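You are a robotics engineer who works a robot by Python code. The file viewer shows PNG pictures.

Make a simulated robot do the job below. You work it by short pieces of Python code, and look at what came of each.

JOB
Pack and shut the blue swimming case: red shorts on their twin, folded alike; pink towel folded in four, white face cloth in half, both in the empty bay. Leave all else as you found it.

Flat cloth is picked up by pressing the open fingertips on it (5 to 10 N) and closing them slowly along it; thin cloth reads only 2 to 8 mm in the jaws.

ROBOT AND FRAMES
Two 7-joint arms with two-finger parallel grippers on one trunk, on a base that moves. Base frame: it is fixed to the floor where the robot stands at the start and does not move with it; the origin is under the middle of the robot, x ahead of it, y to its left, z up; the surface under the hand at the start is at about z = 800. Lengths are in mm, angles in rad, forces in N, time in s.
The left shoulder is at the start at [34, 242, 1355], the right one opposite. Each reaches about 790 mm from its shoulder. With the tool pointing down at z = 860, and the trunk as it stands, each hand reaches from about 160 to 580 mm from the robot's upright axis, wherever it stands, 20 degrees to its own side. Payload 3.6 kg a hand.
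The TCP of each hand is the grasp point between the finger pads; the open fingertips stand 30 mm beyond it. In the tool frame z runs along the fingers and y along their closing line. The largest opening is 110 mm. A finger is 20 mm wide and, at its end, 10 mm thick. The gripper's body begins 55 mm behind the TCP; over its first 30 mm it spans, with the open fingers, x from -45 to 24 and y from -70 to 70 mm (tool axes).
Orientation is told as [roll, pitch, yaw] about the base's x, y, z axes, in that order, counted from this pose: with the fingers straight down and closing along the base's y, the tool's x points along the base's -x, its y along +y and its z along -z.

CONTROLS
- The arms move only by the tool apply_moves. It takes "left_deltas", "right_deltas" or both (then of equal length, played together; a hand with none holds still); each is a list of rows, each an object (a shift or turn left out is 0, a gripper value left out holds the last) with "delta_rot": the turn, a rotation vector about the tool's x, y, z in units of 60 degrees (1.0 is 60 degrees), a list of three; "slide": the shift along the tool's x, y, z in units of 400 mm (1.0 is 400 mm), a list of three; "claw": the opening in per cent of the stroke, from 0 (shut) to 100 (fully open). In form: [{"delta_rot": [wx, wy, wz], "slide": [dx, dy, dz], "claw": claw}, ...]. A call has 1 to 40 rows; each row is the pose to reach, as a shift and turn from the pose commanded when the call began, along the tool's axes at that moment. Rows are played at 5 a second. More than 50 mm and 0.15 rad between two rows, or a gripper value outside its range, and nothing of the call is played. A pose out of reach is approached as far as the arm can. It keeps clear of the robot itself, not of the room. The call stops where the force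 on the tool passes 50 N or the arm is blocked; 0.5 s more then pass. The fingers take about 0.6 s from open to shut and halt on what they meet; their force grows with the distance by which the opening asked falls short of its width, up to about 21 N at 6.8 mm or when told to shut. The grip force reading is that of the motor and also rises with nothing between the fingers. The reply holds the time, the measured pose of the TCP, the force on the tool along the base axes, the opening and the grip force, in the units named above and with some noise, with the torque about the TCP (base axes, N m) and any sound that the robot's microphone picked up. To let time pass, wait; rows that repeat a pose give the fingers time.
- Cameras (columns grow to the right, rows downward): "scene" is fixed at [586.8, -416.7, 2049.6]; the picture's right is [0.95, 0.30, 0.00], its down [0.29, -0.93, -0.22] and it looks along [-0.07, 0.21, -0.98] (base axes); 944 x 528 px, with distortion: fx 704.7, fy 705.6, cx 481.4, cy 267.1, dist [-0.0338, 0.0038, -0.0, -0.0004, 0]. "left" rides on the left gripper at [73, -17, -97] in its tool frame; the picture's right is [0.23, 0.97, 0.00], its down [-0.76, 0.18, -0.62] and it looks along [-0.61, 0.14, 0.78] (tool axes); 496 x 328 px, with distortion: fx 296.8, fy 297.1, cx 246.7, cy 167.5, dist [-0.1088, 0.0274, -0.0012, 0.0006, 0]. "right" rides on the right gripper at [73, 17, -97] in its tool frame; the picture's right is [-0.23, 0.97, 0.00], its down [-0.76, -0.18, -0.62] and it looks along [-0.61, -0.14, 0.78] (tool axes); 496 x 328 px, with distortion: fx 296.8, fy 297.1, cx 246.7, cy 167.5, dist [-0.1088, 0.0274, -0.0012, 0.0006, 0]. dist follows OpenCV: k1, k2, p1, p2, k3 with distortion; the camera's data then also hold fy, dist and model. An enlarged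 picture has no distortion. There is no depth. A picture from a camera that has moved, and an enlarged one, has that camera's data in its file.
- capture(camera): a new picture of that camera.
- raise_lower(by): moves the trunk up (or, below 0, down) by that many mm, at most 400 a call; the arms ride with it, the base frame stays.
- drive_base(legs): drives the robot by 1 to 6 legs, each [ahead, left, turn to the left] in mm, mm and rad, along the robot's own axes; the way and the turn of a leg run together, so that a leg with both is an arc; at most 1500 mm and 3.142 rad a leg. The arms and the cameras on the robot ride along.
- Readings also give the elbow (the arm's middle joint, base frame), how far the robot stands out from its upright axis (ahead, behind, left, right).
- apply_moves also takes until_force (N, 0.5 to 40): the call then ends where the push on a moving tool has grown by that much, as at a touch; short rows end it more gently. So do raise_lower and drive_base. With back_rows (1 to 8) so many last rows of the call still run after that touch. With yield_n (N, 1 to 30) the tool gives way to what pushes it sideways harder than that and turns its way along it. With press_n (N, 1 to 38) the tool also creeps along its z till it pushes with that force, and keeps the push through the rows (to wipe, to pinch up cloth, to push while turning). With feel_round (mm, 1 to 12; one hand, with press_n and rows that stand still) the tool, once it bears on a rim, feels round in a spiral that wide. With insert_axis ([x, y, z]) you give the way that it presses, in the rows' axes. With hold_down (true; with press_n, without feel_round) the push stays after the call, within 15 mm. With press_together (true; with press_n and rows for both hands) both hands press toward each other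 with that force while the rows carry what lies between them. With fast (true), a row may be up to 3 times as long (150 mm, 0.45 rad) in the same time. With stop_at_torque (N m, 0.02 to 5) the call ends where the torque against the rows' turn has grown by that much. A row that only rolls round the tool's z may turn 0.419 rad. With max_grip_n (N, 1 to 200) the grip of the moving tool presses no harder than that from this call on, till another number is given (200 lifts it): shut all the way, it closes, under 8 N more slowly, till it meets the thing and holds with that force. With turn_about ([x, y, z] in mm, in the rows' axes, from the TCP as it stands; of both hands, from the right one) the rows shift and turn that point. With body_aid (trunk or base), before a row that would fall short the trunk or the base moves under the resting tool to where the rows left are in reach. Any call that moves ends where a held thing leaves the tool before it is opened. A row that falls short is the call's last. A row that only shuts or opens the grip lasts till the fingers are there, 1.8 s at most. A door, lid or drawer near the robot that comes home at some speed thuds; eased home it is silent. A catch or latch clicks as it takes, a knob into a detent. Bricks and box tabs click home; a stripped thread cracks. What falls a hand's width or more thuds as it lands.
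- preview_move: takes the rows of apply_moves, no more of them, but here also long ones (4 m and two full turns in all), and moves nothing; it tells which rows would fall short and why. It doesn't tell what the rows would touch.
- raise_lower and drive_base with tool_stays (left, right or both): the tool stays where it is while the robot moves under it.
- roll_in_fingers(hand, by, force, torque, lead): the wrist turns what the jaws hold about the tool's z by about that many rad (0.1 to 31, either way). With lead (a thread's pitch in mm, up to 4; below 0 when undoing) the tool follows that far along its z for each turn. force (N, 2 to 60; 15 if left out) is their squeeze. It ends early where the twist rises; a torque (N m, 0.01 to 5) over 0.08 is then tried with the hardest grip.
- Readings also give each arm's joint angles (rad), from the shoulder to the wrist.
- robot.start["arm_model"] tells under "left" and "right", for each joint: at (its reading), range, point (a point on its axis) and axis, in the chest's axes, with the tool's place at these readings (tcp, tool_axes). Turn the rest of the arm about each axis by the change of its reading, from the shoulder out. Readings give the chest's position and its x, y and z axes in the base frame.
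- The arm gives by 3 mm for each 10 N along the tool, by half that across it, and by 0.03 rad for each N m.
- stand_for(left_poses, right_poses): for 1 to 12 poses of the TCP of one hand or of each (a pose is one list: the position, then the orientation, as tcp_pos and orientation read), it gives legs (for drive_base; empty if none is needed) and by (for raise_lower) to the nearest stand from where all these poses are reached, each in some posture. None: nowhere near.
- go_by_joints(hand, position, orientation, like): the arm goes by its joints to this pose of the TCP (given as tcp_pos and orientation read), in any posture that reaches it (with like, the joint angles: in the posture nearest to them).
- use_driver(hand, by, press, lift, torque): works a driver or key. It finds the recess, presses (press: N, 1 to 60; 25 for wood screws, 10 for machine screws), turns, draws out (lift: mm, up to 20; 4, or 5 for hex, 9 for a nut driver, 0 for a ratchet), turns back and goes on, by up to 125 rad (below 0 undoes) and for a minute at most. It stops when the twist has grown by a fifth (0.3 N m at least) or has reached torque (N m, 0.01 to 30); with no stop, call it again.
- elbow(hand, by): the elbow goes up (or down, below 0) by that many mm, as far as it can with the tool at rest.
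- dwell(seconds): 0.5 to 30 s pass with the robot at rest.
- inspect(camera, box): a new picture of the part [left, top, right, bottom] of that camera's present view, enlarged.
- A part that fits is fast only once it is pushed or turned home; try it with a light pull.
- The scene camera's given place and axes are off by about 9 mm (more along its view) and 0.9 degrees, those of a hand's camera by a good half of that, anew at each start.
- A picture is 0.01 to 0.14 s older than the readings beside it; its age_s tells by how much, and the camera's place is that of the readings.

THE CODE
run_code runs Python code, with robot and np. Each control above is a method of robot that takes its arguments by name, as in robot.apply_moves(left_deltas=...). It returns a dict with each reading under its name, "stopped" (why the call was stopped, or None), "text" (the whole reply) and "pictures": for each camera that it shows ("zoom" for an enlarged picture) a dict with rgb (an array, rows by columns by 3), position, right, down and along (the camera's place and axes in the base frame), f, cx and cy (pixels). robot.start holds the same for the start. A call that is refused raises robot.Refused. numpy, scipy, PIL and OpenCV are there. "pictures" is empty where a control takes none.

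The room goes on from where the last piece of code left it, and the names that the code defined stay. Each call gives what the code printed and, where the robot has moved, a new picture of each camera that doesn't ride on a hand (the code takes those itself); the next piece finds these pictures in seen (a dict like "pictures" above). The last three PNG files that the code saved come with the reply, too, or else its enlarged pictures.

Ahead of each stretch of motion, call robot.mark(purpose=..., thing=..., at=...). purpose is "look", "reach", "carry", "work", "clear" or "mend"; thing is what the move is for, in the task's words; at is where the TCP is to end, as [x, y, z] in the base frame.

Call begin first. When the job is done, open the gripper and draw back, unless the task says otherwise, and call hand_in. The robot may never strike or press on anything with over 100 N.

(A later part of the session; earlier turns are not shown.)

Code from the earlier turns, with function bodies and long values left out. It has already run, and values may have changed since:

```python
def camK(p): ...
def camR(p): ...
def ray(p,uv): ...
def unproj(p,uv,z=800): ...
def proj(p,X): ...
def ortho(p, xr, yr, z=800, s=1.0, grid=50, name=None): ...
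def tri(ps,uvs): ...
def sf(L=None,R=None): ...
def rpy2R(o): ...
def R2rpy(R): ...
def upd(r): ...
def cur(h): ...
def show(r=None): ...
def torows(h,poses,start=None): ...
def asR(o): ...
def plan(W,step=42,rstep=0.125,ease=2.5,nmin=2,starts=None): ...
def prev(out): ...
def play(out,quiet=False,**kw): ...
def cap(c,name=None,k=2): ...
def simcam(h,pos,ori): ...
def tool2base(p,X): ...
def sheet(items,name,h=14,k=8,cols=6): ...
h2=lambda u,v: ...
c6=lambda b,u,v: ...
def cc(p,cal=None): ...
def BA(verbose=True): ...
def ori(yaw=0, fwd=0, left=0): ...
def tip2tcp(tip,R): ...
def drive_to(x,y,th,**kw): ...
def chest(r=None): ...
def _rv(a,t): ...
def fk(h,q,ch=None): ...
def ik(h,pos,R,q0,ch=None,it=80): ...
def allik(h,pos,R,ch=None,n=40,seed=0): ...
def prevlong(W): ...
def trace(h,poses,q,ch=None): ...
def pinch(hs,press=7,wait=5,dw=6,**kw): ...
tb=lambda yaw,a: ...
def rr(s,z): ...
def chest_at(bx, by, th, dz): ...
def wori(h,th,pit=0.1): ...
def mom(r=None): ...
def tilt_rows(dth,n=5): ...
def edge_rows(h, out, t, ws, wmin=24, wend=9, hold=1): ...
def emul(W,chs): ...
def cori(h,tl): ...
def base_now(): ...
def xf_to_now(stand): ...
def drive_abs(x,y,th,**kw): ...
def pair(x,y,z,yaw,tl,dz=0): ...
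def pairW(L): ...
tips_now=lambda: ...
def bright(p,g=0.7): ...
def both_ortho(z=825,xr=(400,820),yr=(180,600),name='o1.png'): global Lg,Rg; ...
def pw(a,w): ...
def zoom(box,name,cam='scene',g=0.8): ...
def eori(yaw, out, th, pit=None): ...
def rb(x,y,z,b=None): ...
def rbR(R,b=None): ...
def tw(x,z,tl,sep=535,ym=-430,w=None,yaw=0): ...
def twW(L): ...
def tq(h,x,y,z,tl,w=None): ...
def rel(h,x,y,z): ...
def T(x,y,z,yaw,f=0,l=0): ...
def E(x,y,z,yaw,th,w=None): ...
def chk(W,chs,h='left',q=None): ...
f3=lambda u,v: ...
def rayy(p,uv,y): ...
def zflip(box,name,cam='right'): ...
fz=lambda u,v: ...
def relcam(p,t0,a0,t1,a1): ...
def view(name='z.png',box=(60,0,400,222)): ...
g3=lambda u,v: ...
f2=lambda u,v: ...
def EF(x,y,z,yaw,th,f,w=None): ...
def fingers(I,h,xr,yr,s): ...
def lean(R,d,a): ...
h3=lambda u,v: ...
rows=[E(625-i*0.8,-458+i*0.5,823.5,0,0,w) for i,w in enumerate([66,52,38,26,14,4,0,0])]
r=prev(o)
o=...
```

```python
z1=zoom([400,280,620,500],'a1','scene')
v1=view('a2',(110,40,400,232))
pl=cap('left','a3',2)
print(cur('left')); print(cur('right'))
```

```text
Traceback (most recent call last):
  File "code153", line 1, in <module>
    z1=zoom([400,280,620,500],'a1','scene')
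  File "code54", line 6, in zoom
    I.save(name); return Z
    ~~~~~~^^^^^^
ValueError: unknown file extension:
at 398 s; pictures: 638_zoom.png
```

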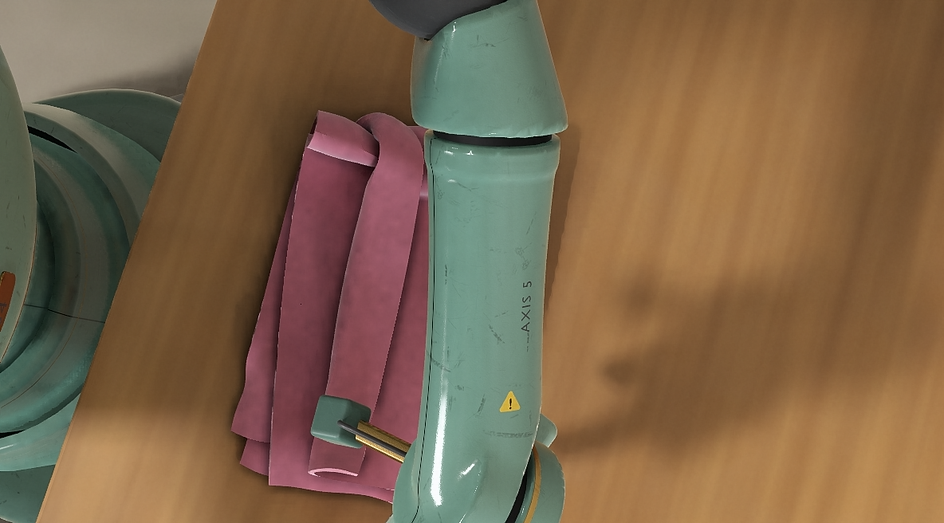

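```python
z1=zoom([400,280,620,500],'a1.png','scene')
v1=view('a2.png',(110,40,400,232))
pl=cap('left','a3.png',2)
print(cur('left')); print(cur('right'))
```

```text
(array([ 638.9, -479.7,  944.6]), array([[-0.9,  0.3,  0. ],
       [ 0.3,  0.9,  0. ],
       [-0. ,  0. , -1. ]]))
(array([ 522. , -701. , 1009.3]), array([[ 0. , -1. ,  0.1],
       [-1. ,  0. ,  0.3],
       [-0.3, -0.1, -1. ]]))
at 398 s; pictures: a1.png, a2.png, a3.png
```

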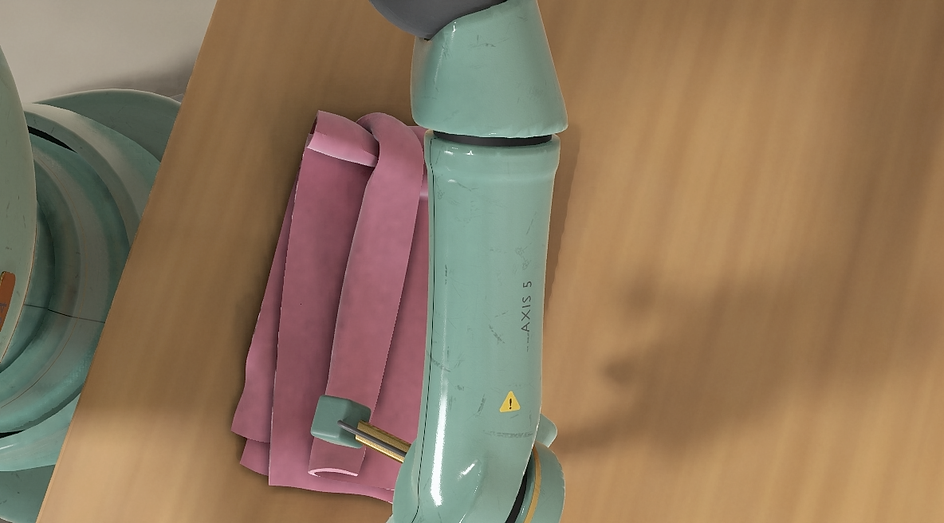

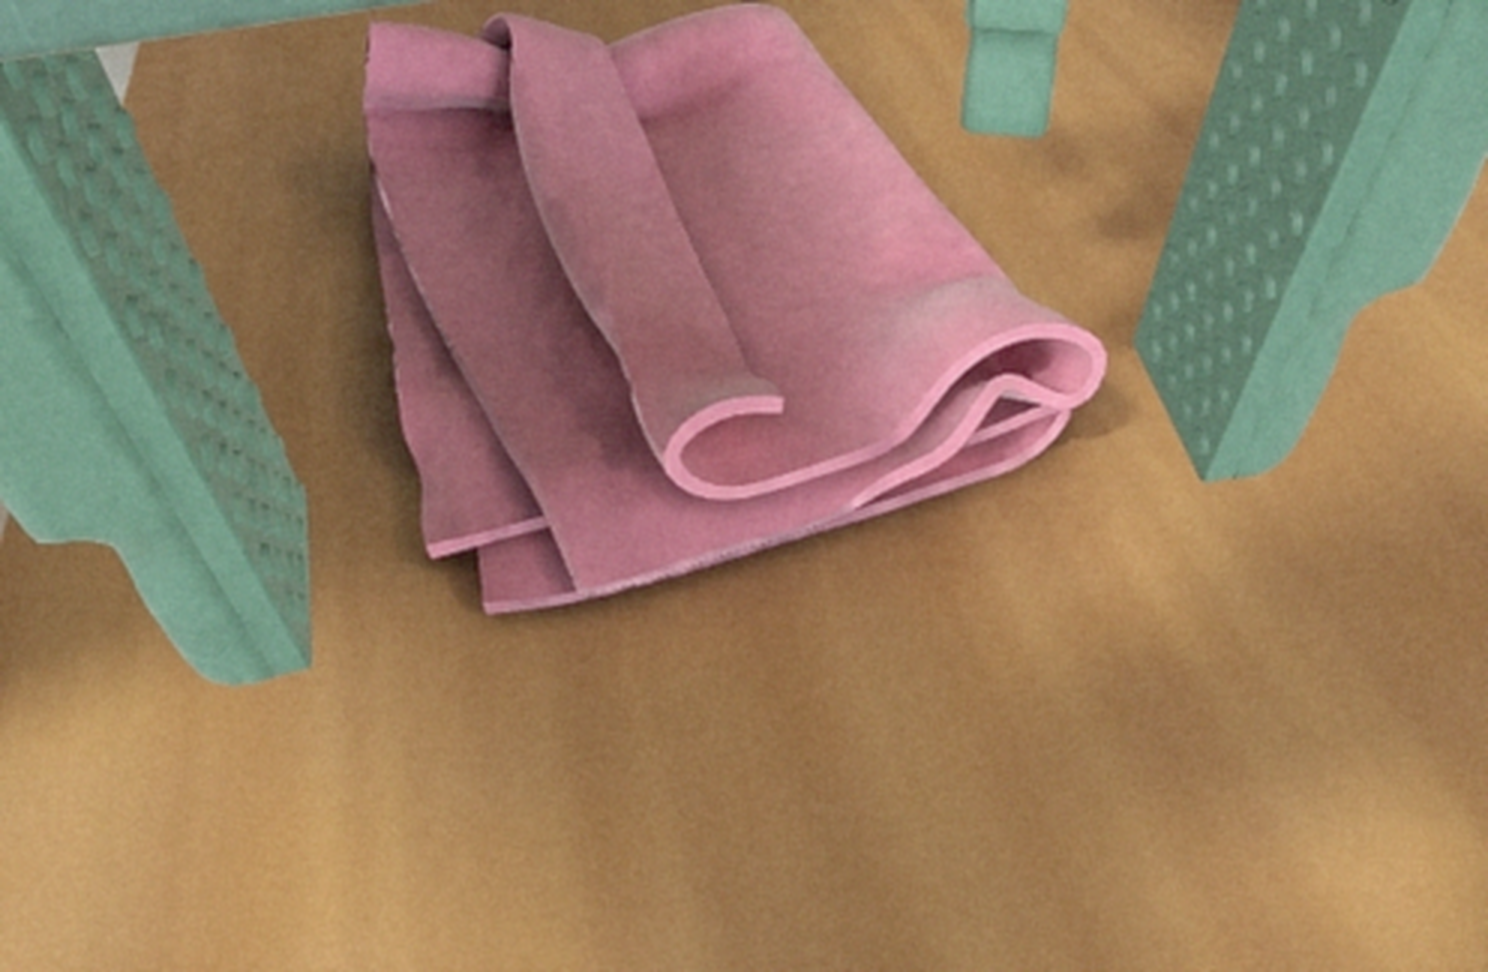

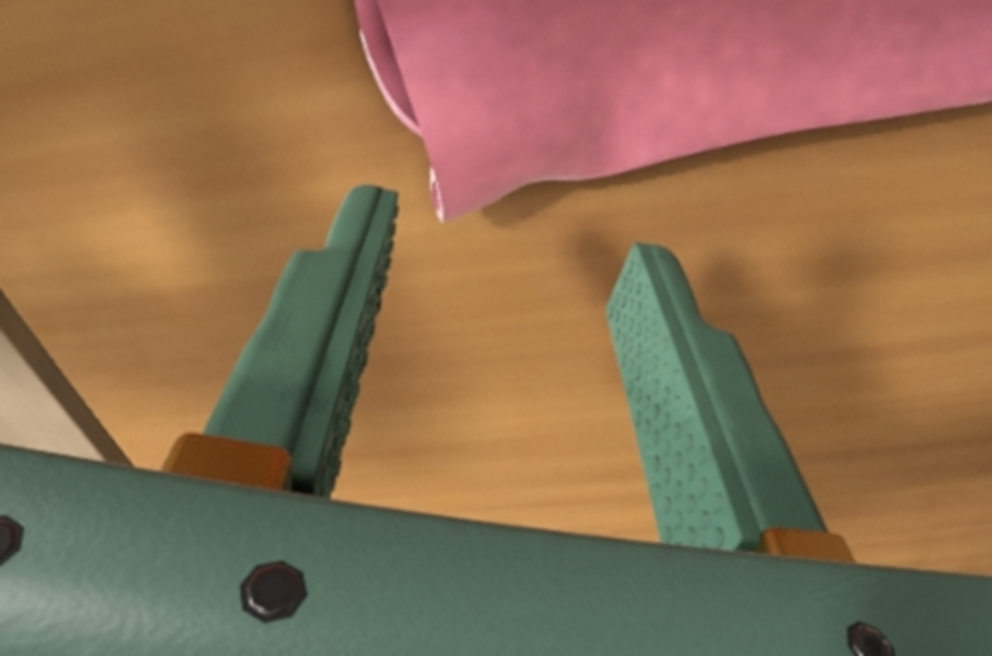

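```python
ps=cap('scene')
I=ortho(cc(z1),(440,700),(-570,-220),835,3,50,'a1.png')
Rk=ori(0.1,-0.25,0)
def T(x,y,z,R=None,w=None):
    R=Rk if R is None else R
    return (tip2tcp([x,y,z],R),R,w)
W=[T(602,-398,875,ori(0.05,-0.2,0),110),T(594,-390,838,w=110),T(590,-390,820,w=110)]
o=plan({'left':W}); r=prev(o)
W2=[T(565,-392,820),T(535,-395,828),T(500,-399,822),T(465,-403,821),T(450,-405,850)]
o2=plan({'left':W+W2}); r=prev(o2)
```

```text
7 rows; every row is in reach
11 rows; every row is in reach
at 398 s; pictures: scene, a1.png
```

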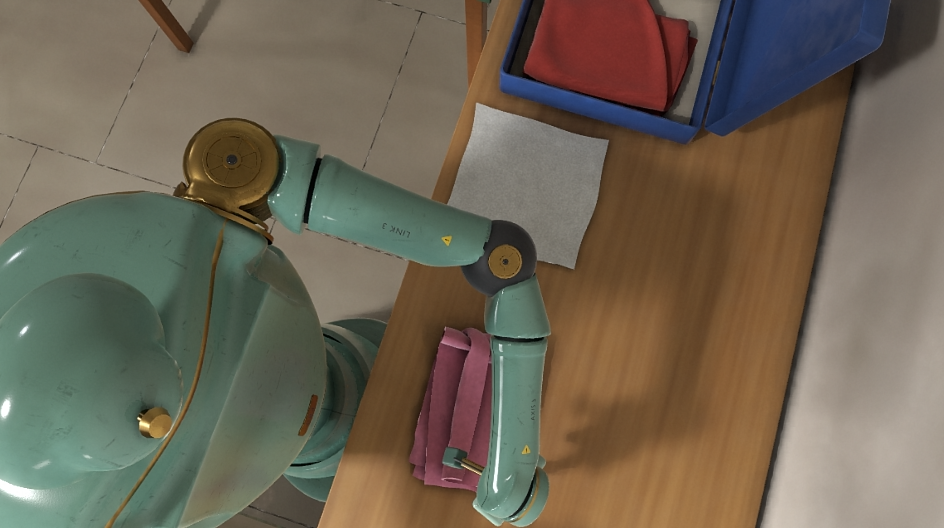

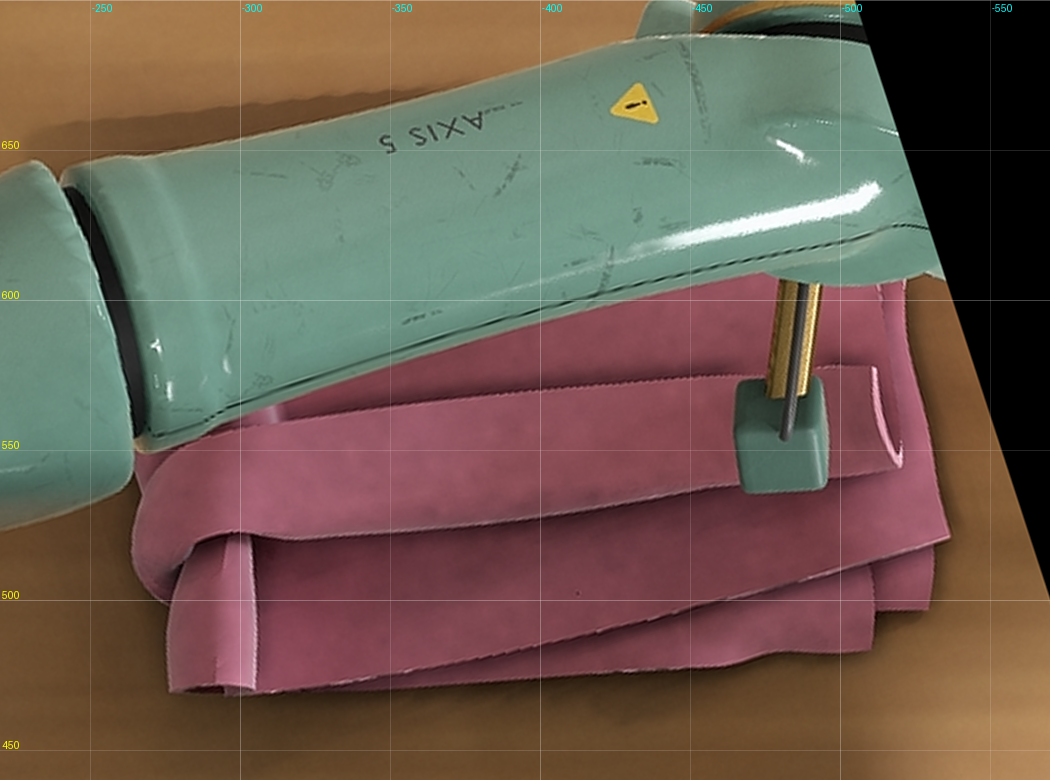

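```python
robot.mark(purpose='mend',thing='pink towel',at=[float(a) for a in W[-1][0].round(0)])
r=play(o)
v1=view('a2.png',(110,40,400,232))
pl=cap('left','a3.png',2)
```

```text
t 399.9 stopped: None base [191.7, -479.9, 0.001] chest [213.1, -481.7, 1306.1]
  left [597.9, -390.1, 849.1] [0.021, 0.251, 0.098] F [0.8, -0.4, 1.2] open 109.8 grip 0.1 elbow [511.0, -177.0, 1178.0] q [1.234, 0.288, -1.878, 1.278, 1.937, -1.414, 1.515]
  right [522.0, -701.0, 1009.4] [-0.078, -0.257, 1.586] F [-0.1, -0.1, 0.1] open 90.1 grip 0.0 elbow [365.9, -998.2, 1234.0] q [1.107, 1.168, -1.415, 2.307, 1.642, -1.419, -0.033]
  > left joints allow a turn about the tool's z of: [4.538, -1.745]
at 400 s; pictures: scene, a2.png, a3.png
```

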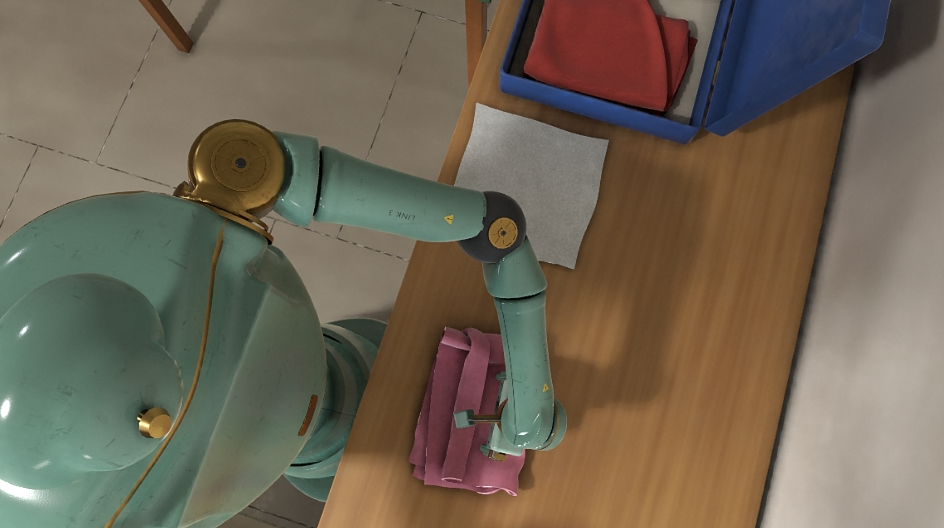

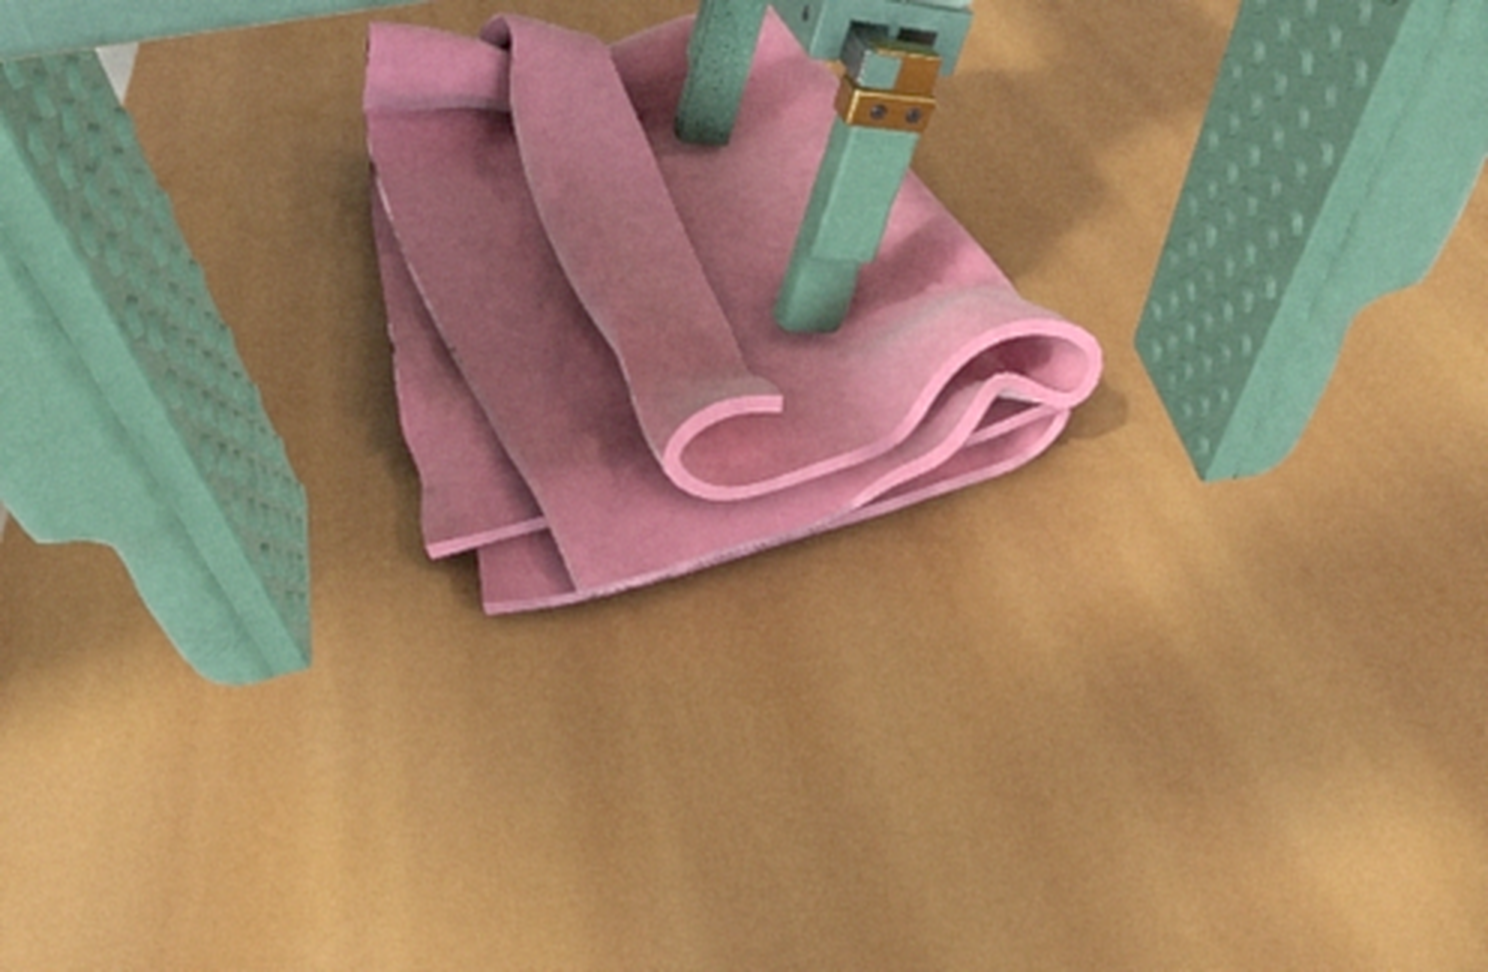

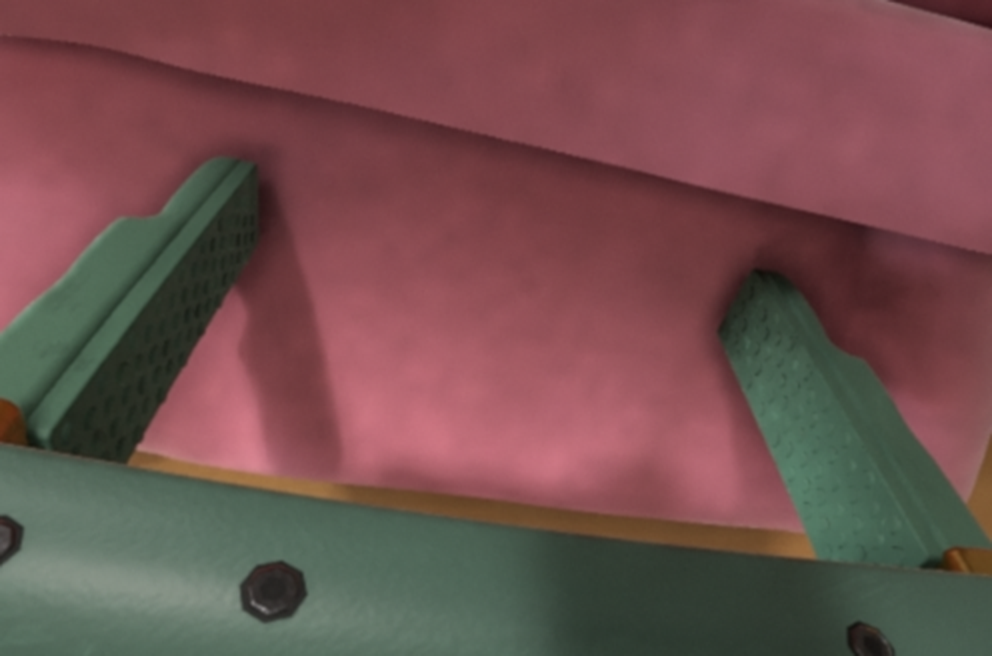

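```python
W2=[T(568,-392,820),T(548,-394,823),T(525,-396,828)]
o=plan({'left':W2},step=12); r=prev(o)
robot.mark(purpose='mend',thing='pink towel',at=[float(a) for a in W2[-1][0].round(0)])
if 'every row' in r['text']: r=play(o)
v1=view('a2.png',(110,40,400,232))
pl=cap('left','a3.png',2)
```

```text
8 rows; every row is in reach
t 401.8 stopped: None base [191.7, -479.9, 0.001] chest [213.1, -481.6, 1306.1]
  left [532.5, -396.1, 857.0] [0.028, 0.25, 0.108] F [0.5, -0.3, 0.3] open 109.8 grip 0.2 elbow [508.1, -154.0, 1182.9] q [1.251, 0.36, -1.944, 1.583, 1.82, -1.368, 1.765]
  right [522.0, -700.9, 1009.4] [-0.078, -0.257, 1.586] F [-0.2, -0.2, 0.0] open 90.1 grip 0.2 elbow [365.9, -998.2, 1234.0] q [1.107, 1.168, -1.415, 2.307, 1.644, -1.419, -0.033]
  > left joints allow a turn about the tool's z of: [4.712, -1.396]
at 402 s; pictures: scene, a2.png, a3.png
```

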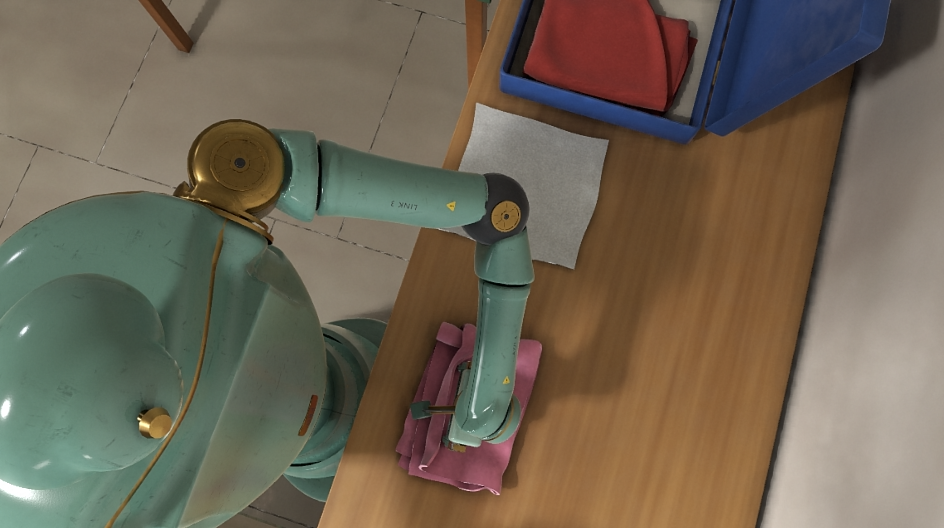

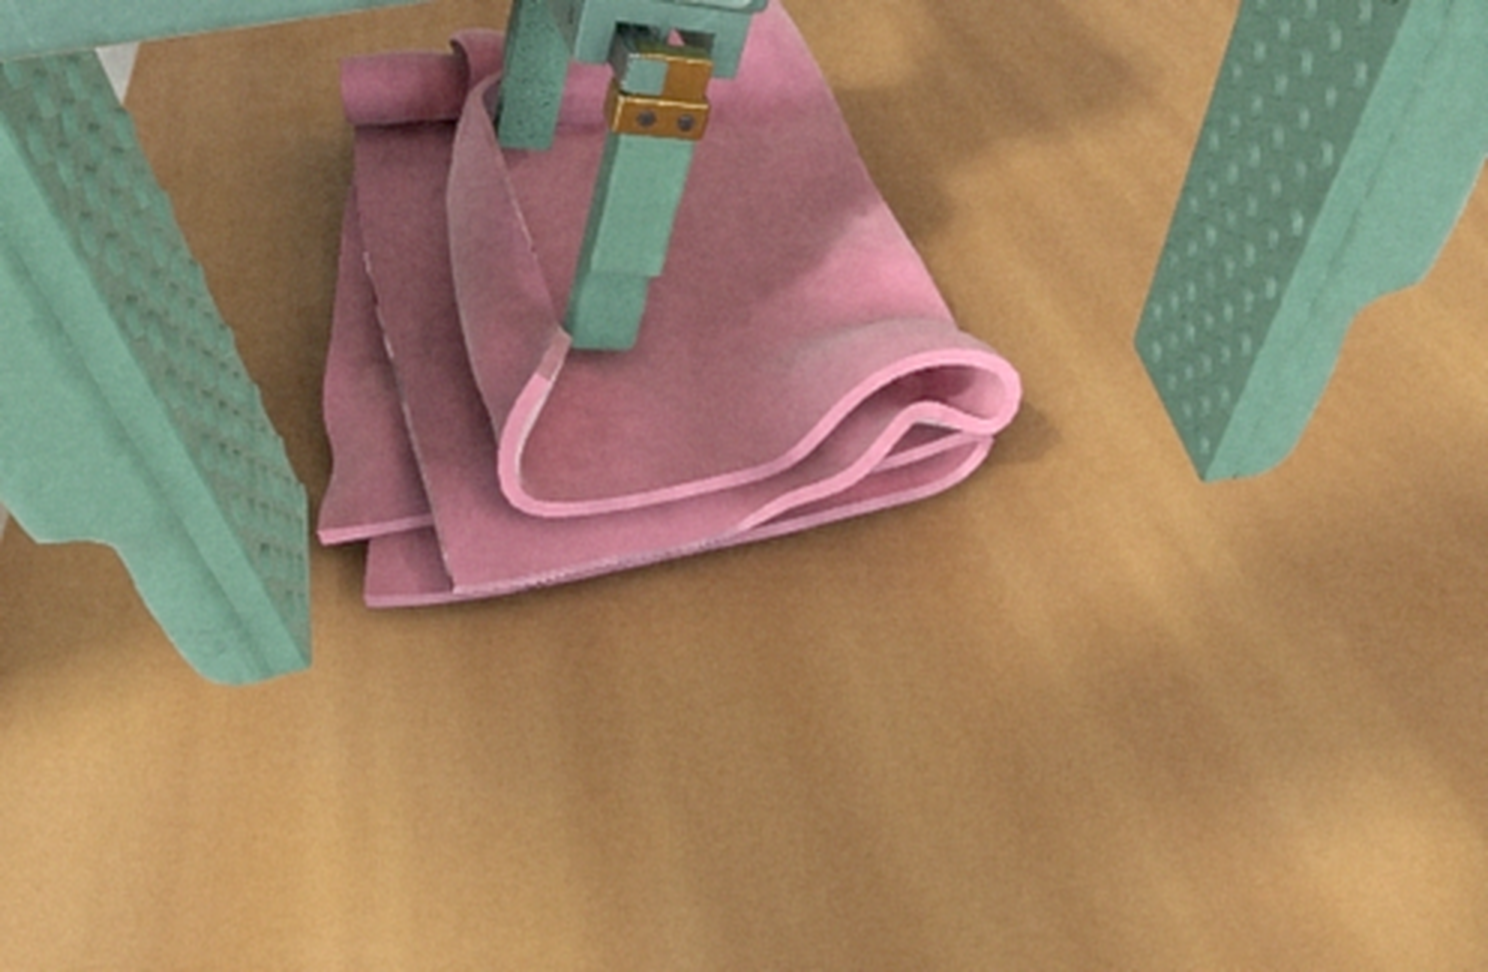

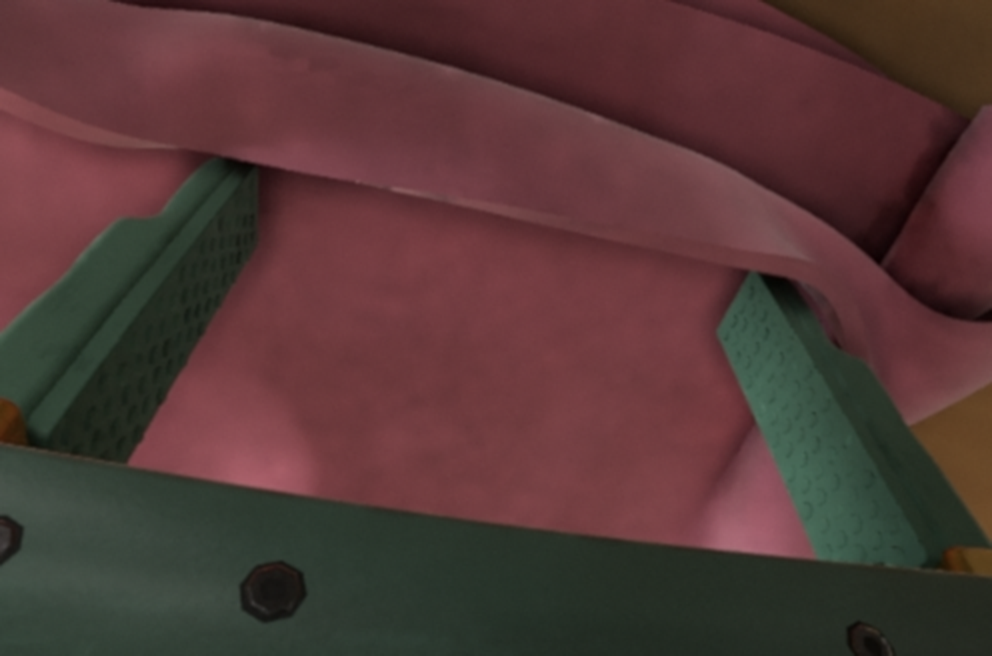

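```python
W2=[T(512,-398,838),T(492,-401,841),T(470,-405,836),T(450,-410,836)]
o=plan({'left':W2},step=14); r=prev(o)
robot.mark(purpose='mend',thing='pink towel',at=[float(a) for a in W2[-1][0].round(0)])
if 'every row' in r['text']: r=play(o)
v1=view('a2.png',(110,40,400,232))
pl=cap('left','a3.png',2)
```

```text
8 rows; every row is in reach
t 403.7 stopped: None base [191.7, -479.9, 0.001] chest [213.2, -481.7, 1306.7]
  left [457.0, -409.3, 864.3] [0.028, 0.249, 0.098] F [0.9, -0.3, 0.1] open 109.8 grip 0.1 elbow [507.0, -154.0, 1183.9] q [1.258, 0.358, -2.033, 1.836, 1.677, -1.328, 2.032]
  right [522.0, -700.9, 1009.4] [-0.078, -0.257, 1.586] F [-0.1, 0.2, -0.1] open 90.1 grip 0.0 elbow [365.9, -998.0, 1235.0] q [1.105, 1.166, -1.415, 2.306, 1.641, -1.419, -0.033]
  > left joints allow a turn about the tool's z of: [5.061, -0.873]
at 404 s; pictures: scene, a2.png, a3.png
```

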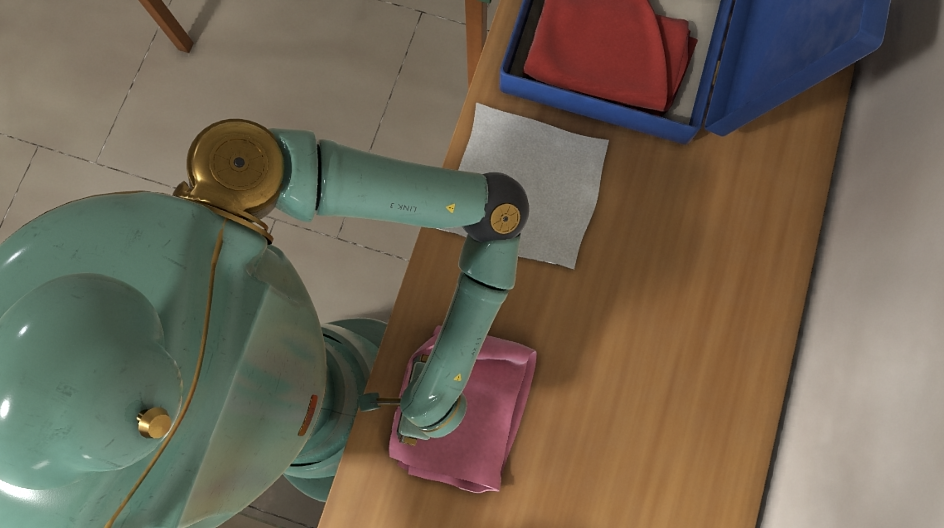

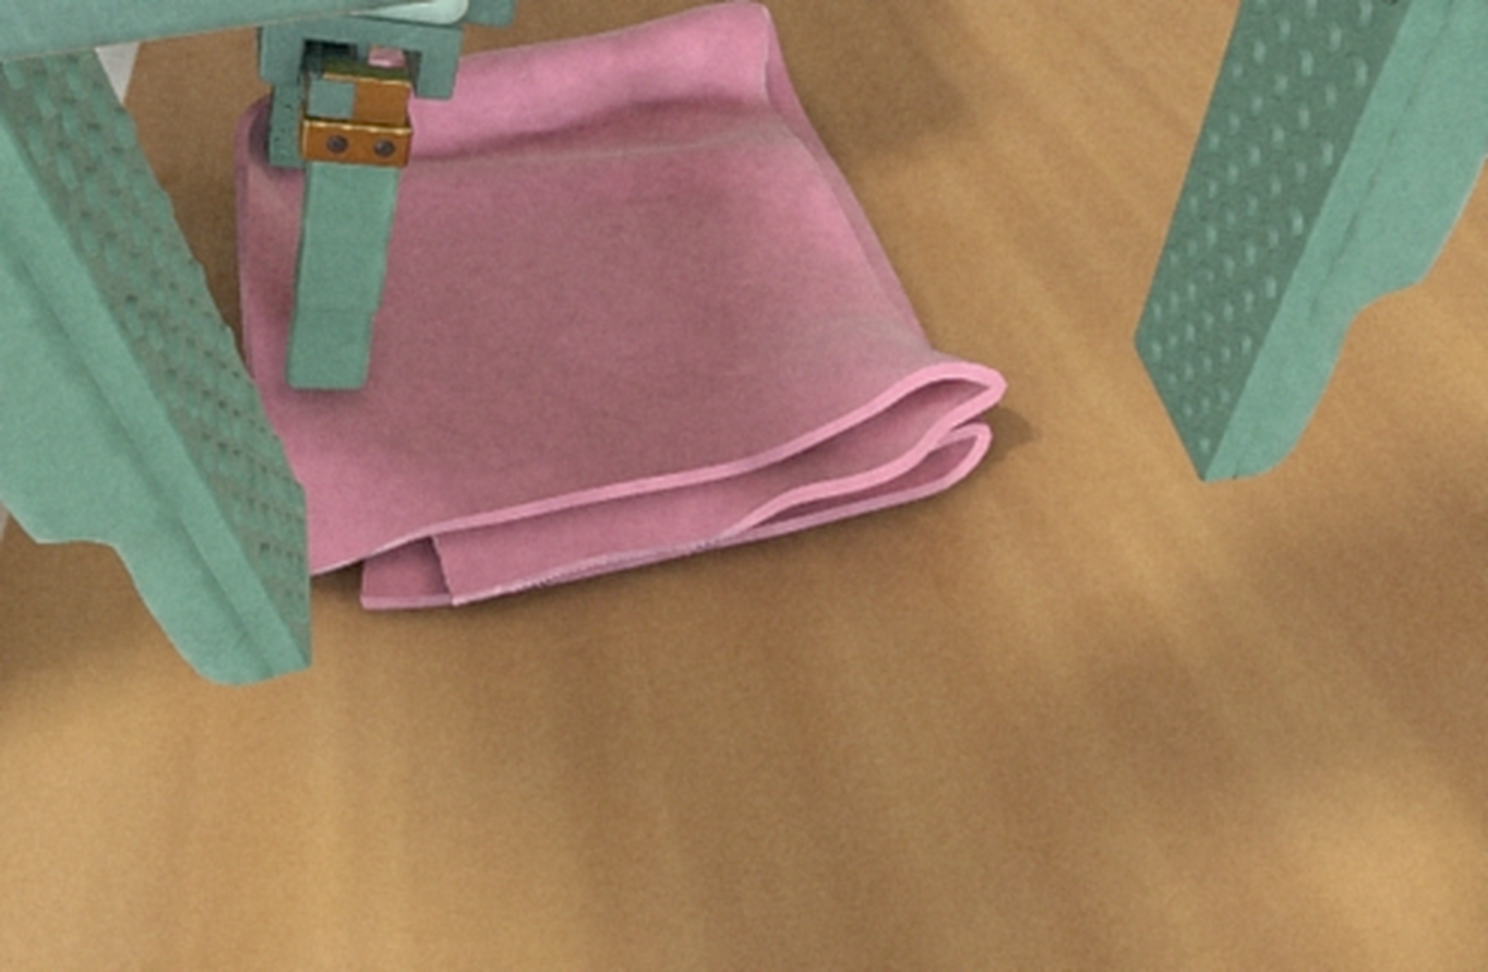

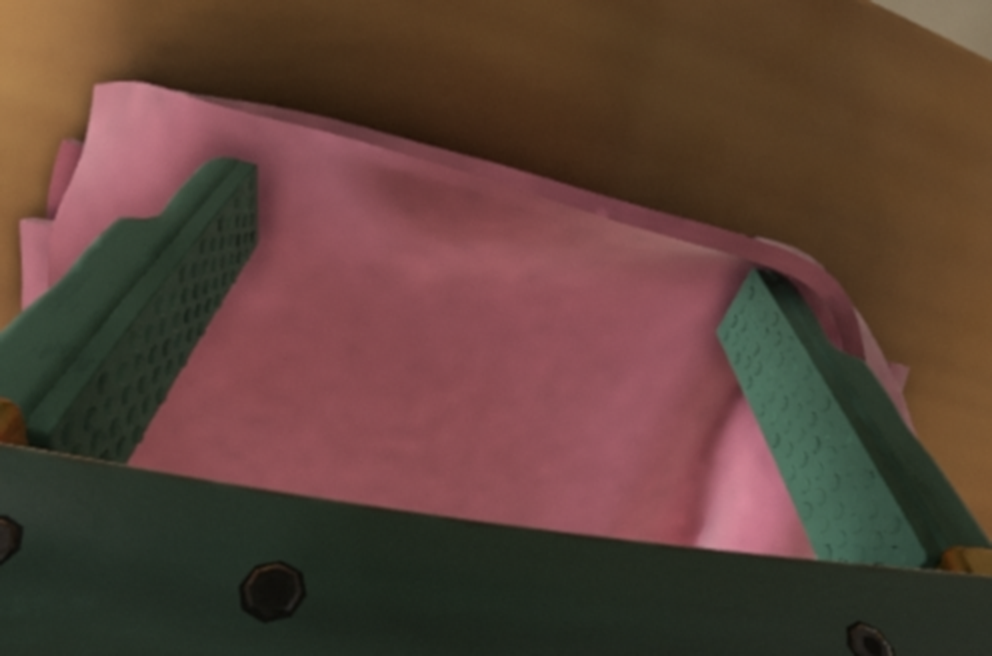

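```python
W2=[T(442,-412,848),T(442,-418,880),T(480,-470,915,ori(0.05,-0.1,0),95),T(545,-525,900,ori(0,0,0),80)]
o=plan({'left':W2},step=30); r=prev(o)
robot.mark(purpose='reach',thing='pink towel',at=[float(a) for a in W2[-1][0].round(0)])
if 'every row' in r['text']: r=play(o)
v1=view('a2.png',(110,40,400,232))
pl=cap('left','a3.png',2)
z1=zoom([370,290,590,510],'a0.png','scene')
I=ortho(cc(z1),(400,700),(-570,-220),815,3,50,'a1.png')
v1=view('a2.png',(110,40,400,232))
pl=cap('left','a3.png',2)
```

```text
9 rows; every row is in reach
t 406.3 stopped: None base [191.7, -479.9, 0.001] chest [213.3, -481.6, 1306.8]
  left [545.3, -525.2, 931.1] [-0.004, 0.0, 0.0] F [0.3, -0.3, 0.3] open 78.8 grip 0.0 elbow [535.0, -255.0, 1227.0] q [1.412, 0.035, -1.929, 1.592, 1.742, -1.44, 2.051]
  right [522.0, -700.8, 1009.4] [-0.078, -0.257, 1.586] F [-0.2, 0.1, -0.2] open 90.1 grip 0.0 elbow [365.9, -998.0, 1235.0] q [1.105, 1.166, -1.415, 2.306, 1.641, -1.417, -0.033]
  > left joints allow a turn about the tool's z of: [5.061, -0.873]
at 406 s; pictures: scene, a1.png, a2.png, a3.png
```

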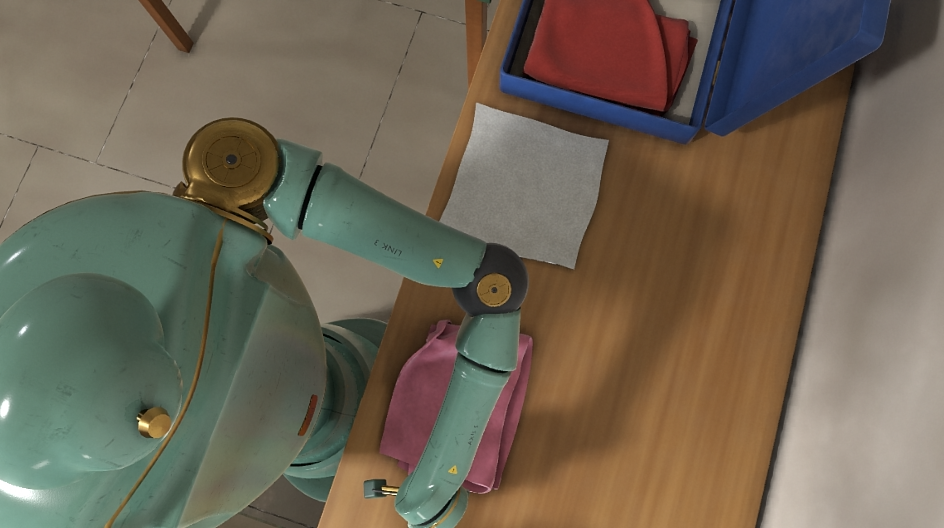

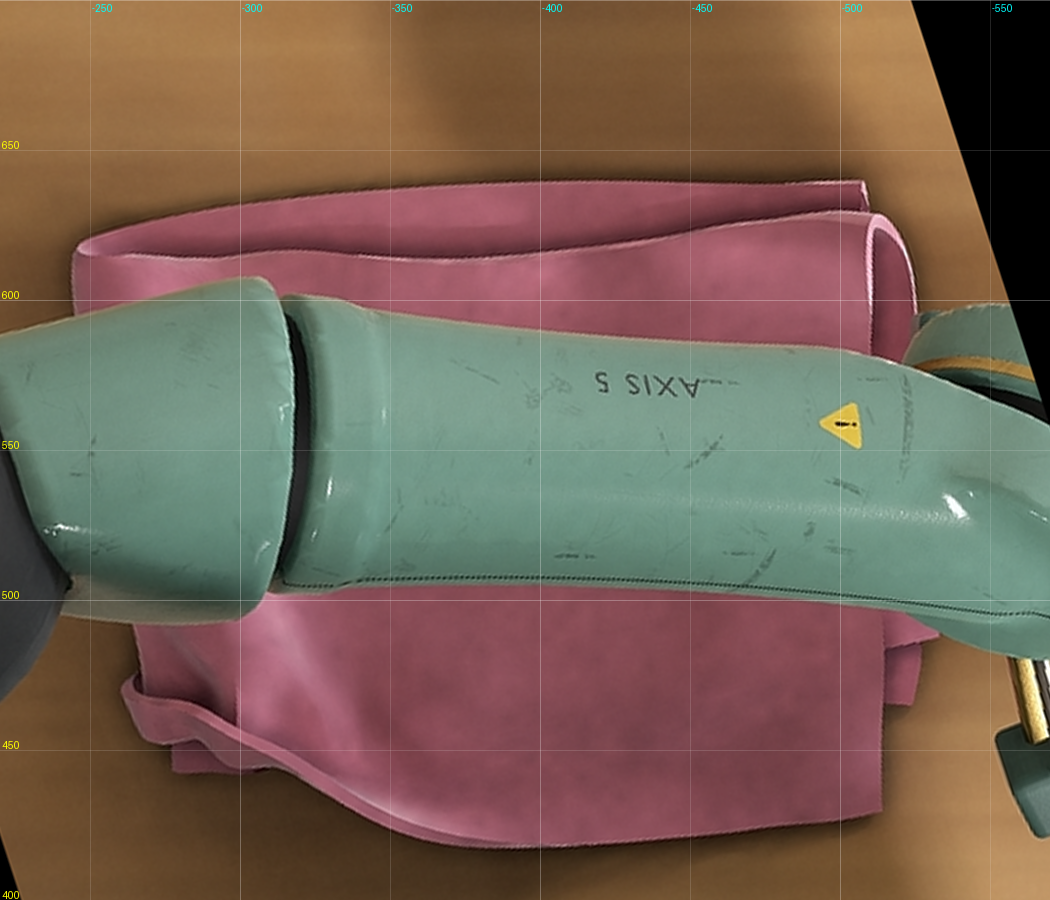

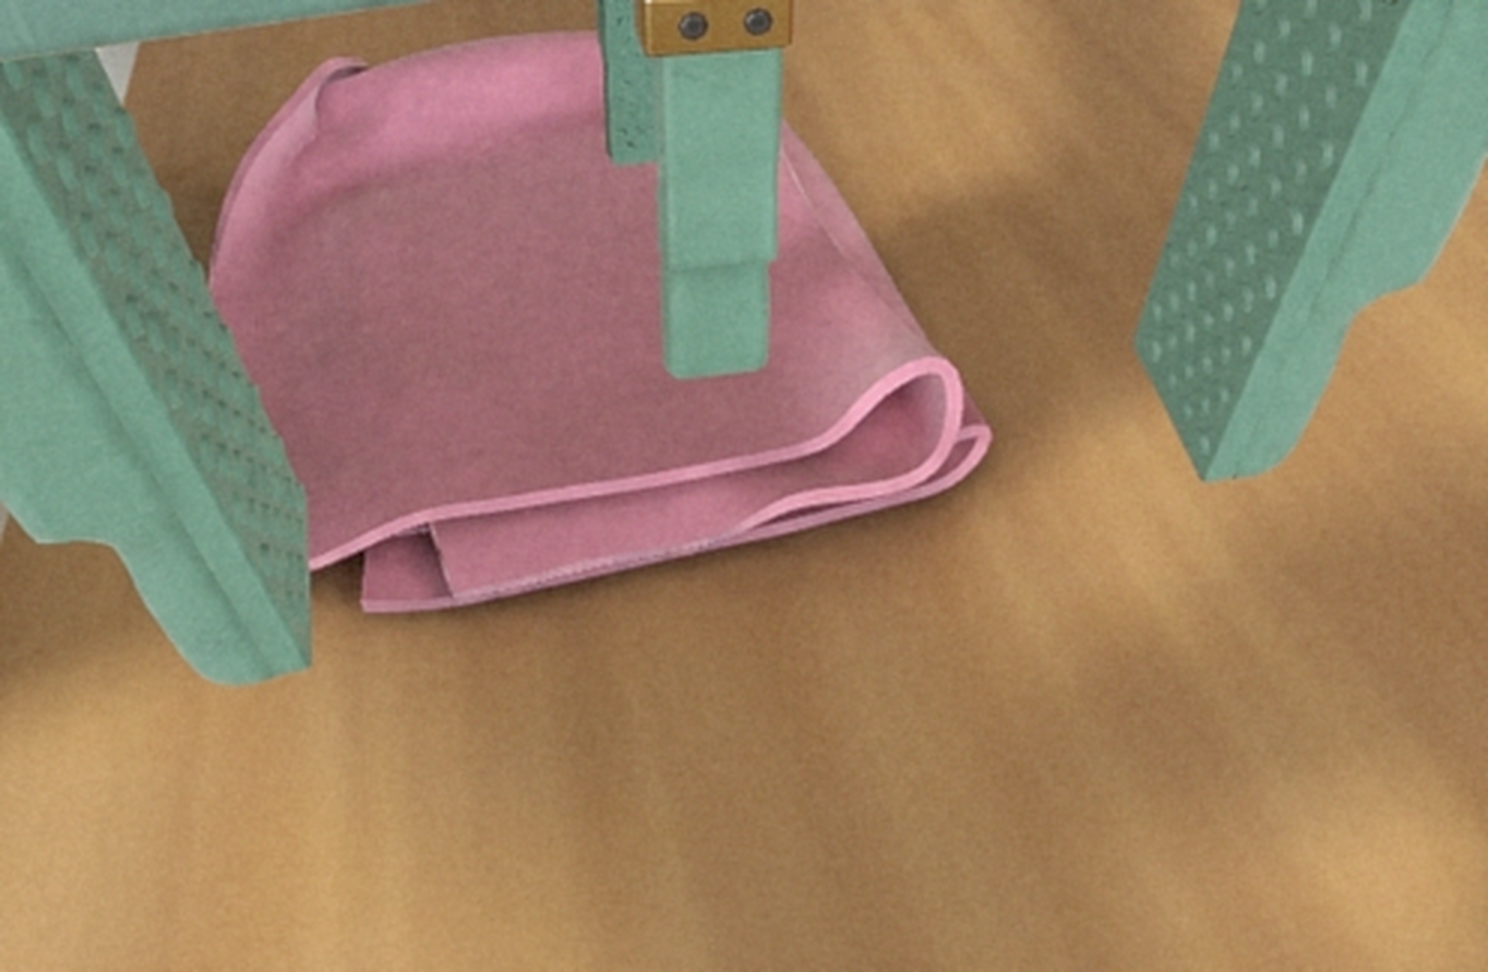

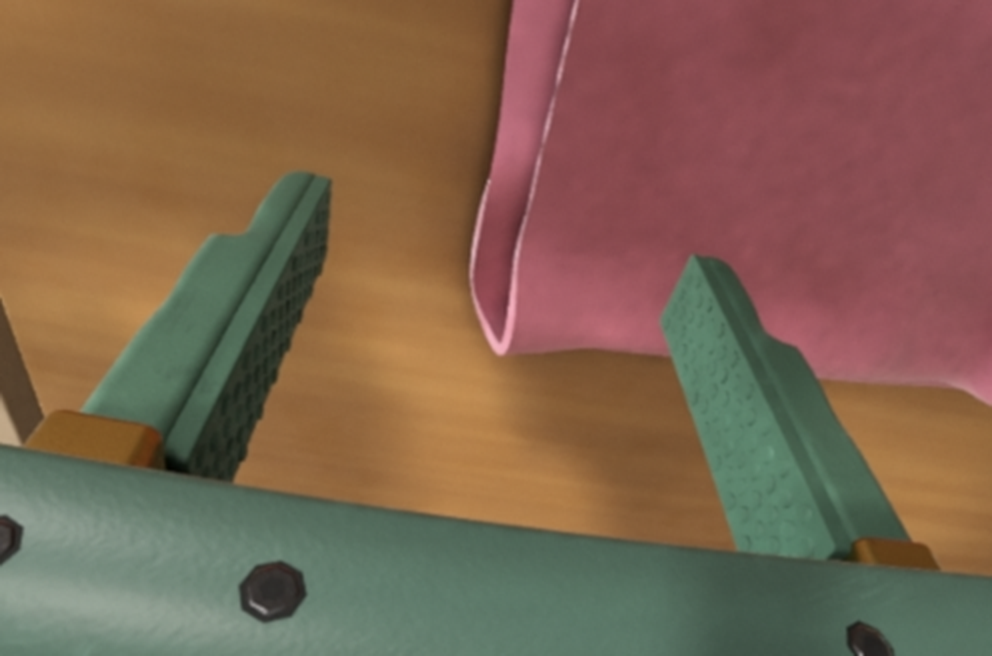

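```python
Rv=ori(0,0,0)
W=[T(558,-465,865,Rv,80),T(562,-450,836,Rv,80),T(563,-450,819.5,Rv,80)]
o=plan({'left':W},step=35); r=prev(o)
robot.mark(purpose='mend',thing='pink towel',at=[583,-450,850])
if 'every row' in r['text']:
    r=play(o)
    o=plan({'left':[T(583,-450,820,Rv)]},step=8); r=play(o)
v1=view('a2.png',(110,40,400,232))
pl=cap('left','a3.png',2)
```

```text
6 rows; every row is in reach
t 408.0 stopped: None base [191.7, -479.9, 0.001] chest [213.2, -481.8, 1306.8]
  left [562.6, -449.7, 850.0] [0.0, -0.003, 0.0] F [0.8, -0.2, 0.8] open 78.8 grip 0.0 elbow [517.0, -201.2, 1180.9] q [1.258, 0.208, -1.984, 1.536, 1.534, -1.293, 1.862]
  right [522.0, -701.0, 1009.4] [-0.078, -0.257, 1.586] F [-0.2, 0.2, -0.3] open 90.1 grip 0.1 elbow [365.9, -998.0, 1235.0] q [1.105, 1.166, -1.415, 2.306, 1.641, -1.419, -0.033]
  > left joints allow a turn about the tool's z of: [4.712, -1.047]
t 409.3 stopped: None base [191.7, -479.9, 0.001] chest [213.3, -481.8, 1306.7]
  left [583.7, -449.9, 849.6] [0.0, -0.003, 0.0] F [-0.3, -0.4, 0.9] open 78.8 grip 0.1 elbow [517.1, -205.0, 1180.9] q [1.257, 0.194, -1.96, 1.452, 1.573, -1.288, 1.778]
  right [522.0, -701.0, 1009.3] [-0.078, -0.257, 1.586] F [-0.2, -0.1, -0.3] open 90.1 grip 0.1 elbow [365.9, -998.0, 1235.0] q [1.105, 1.166, -1.415, 2.306, 1.641, -1.419, -0.033]
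  > left joints allow a turn about the tool's z of: [4.712, -1.222]
at 409 s; pictures: scene, a2.png, a3.png
```

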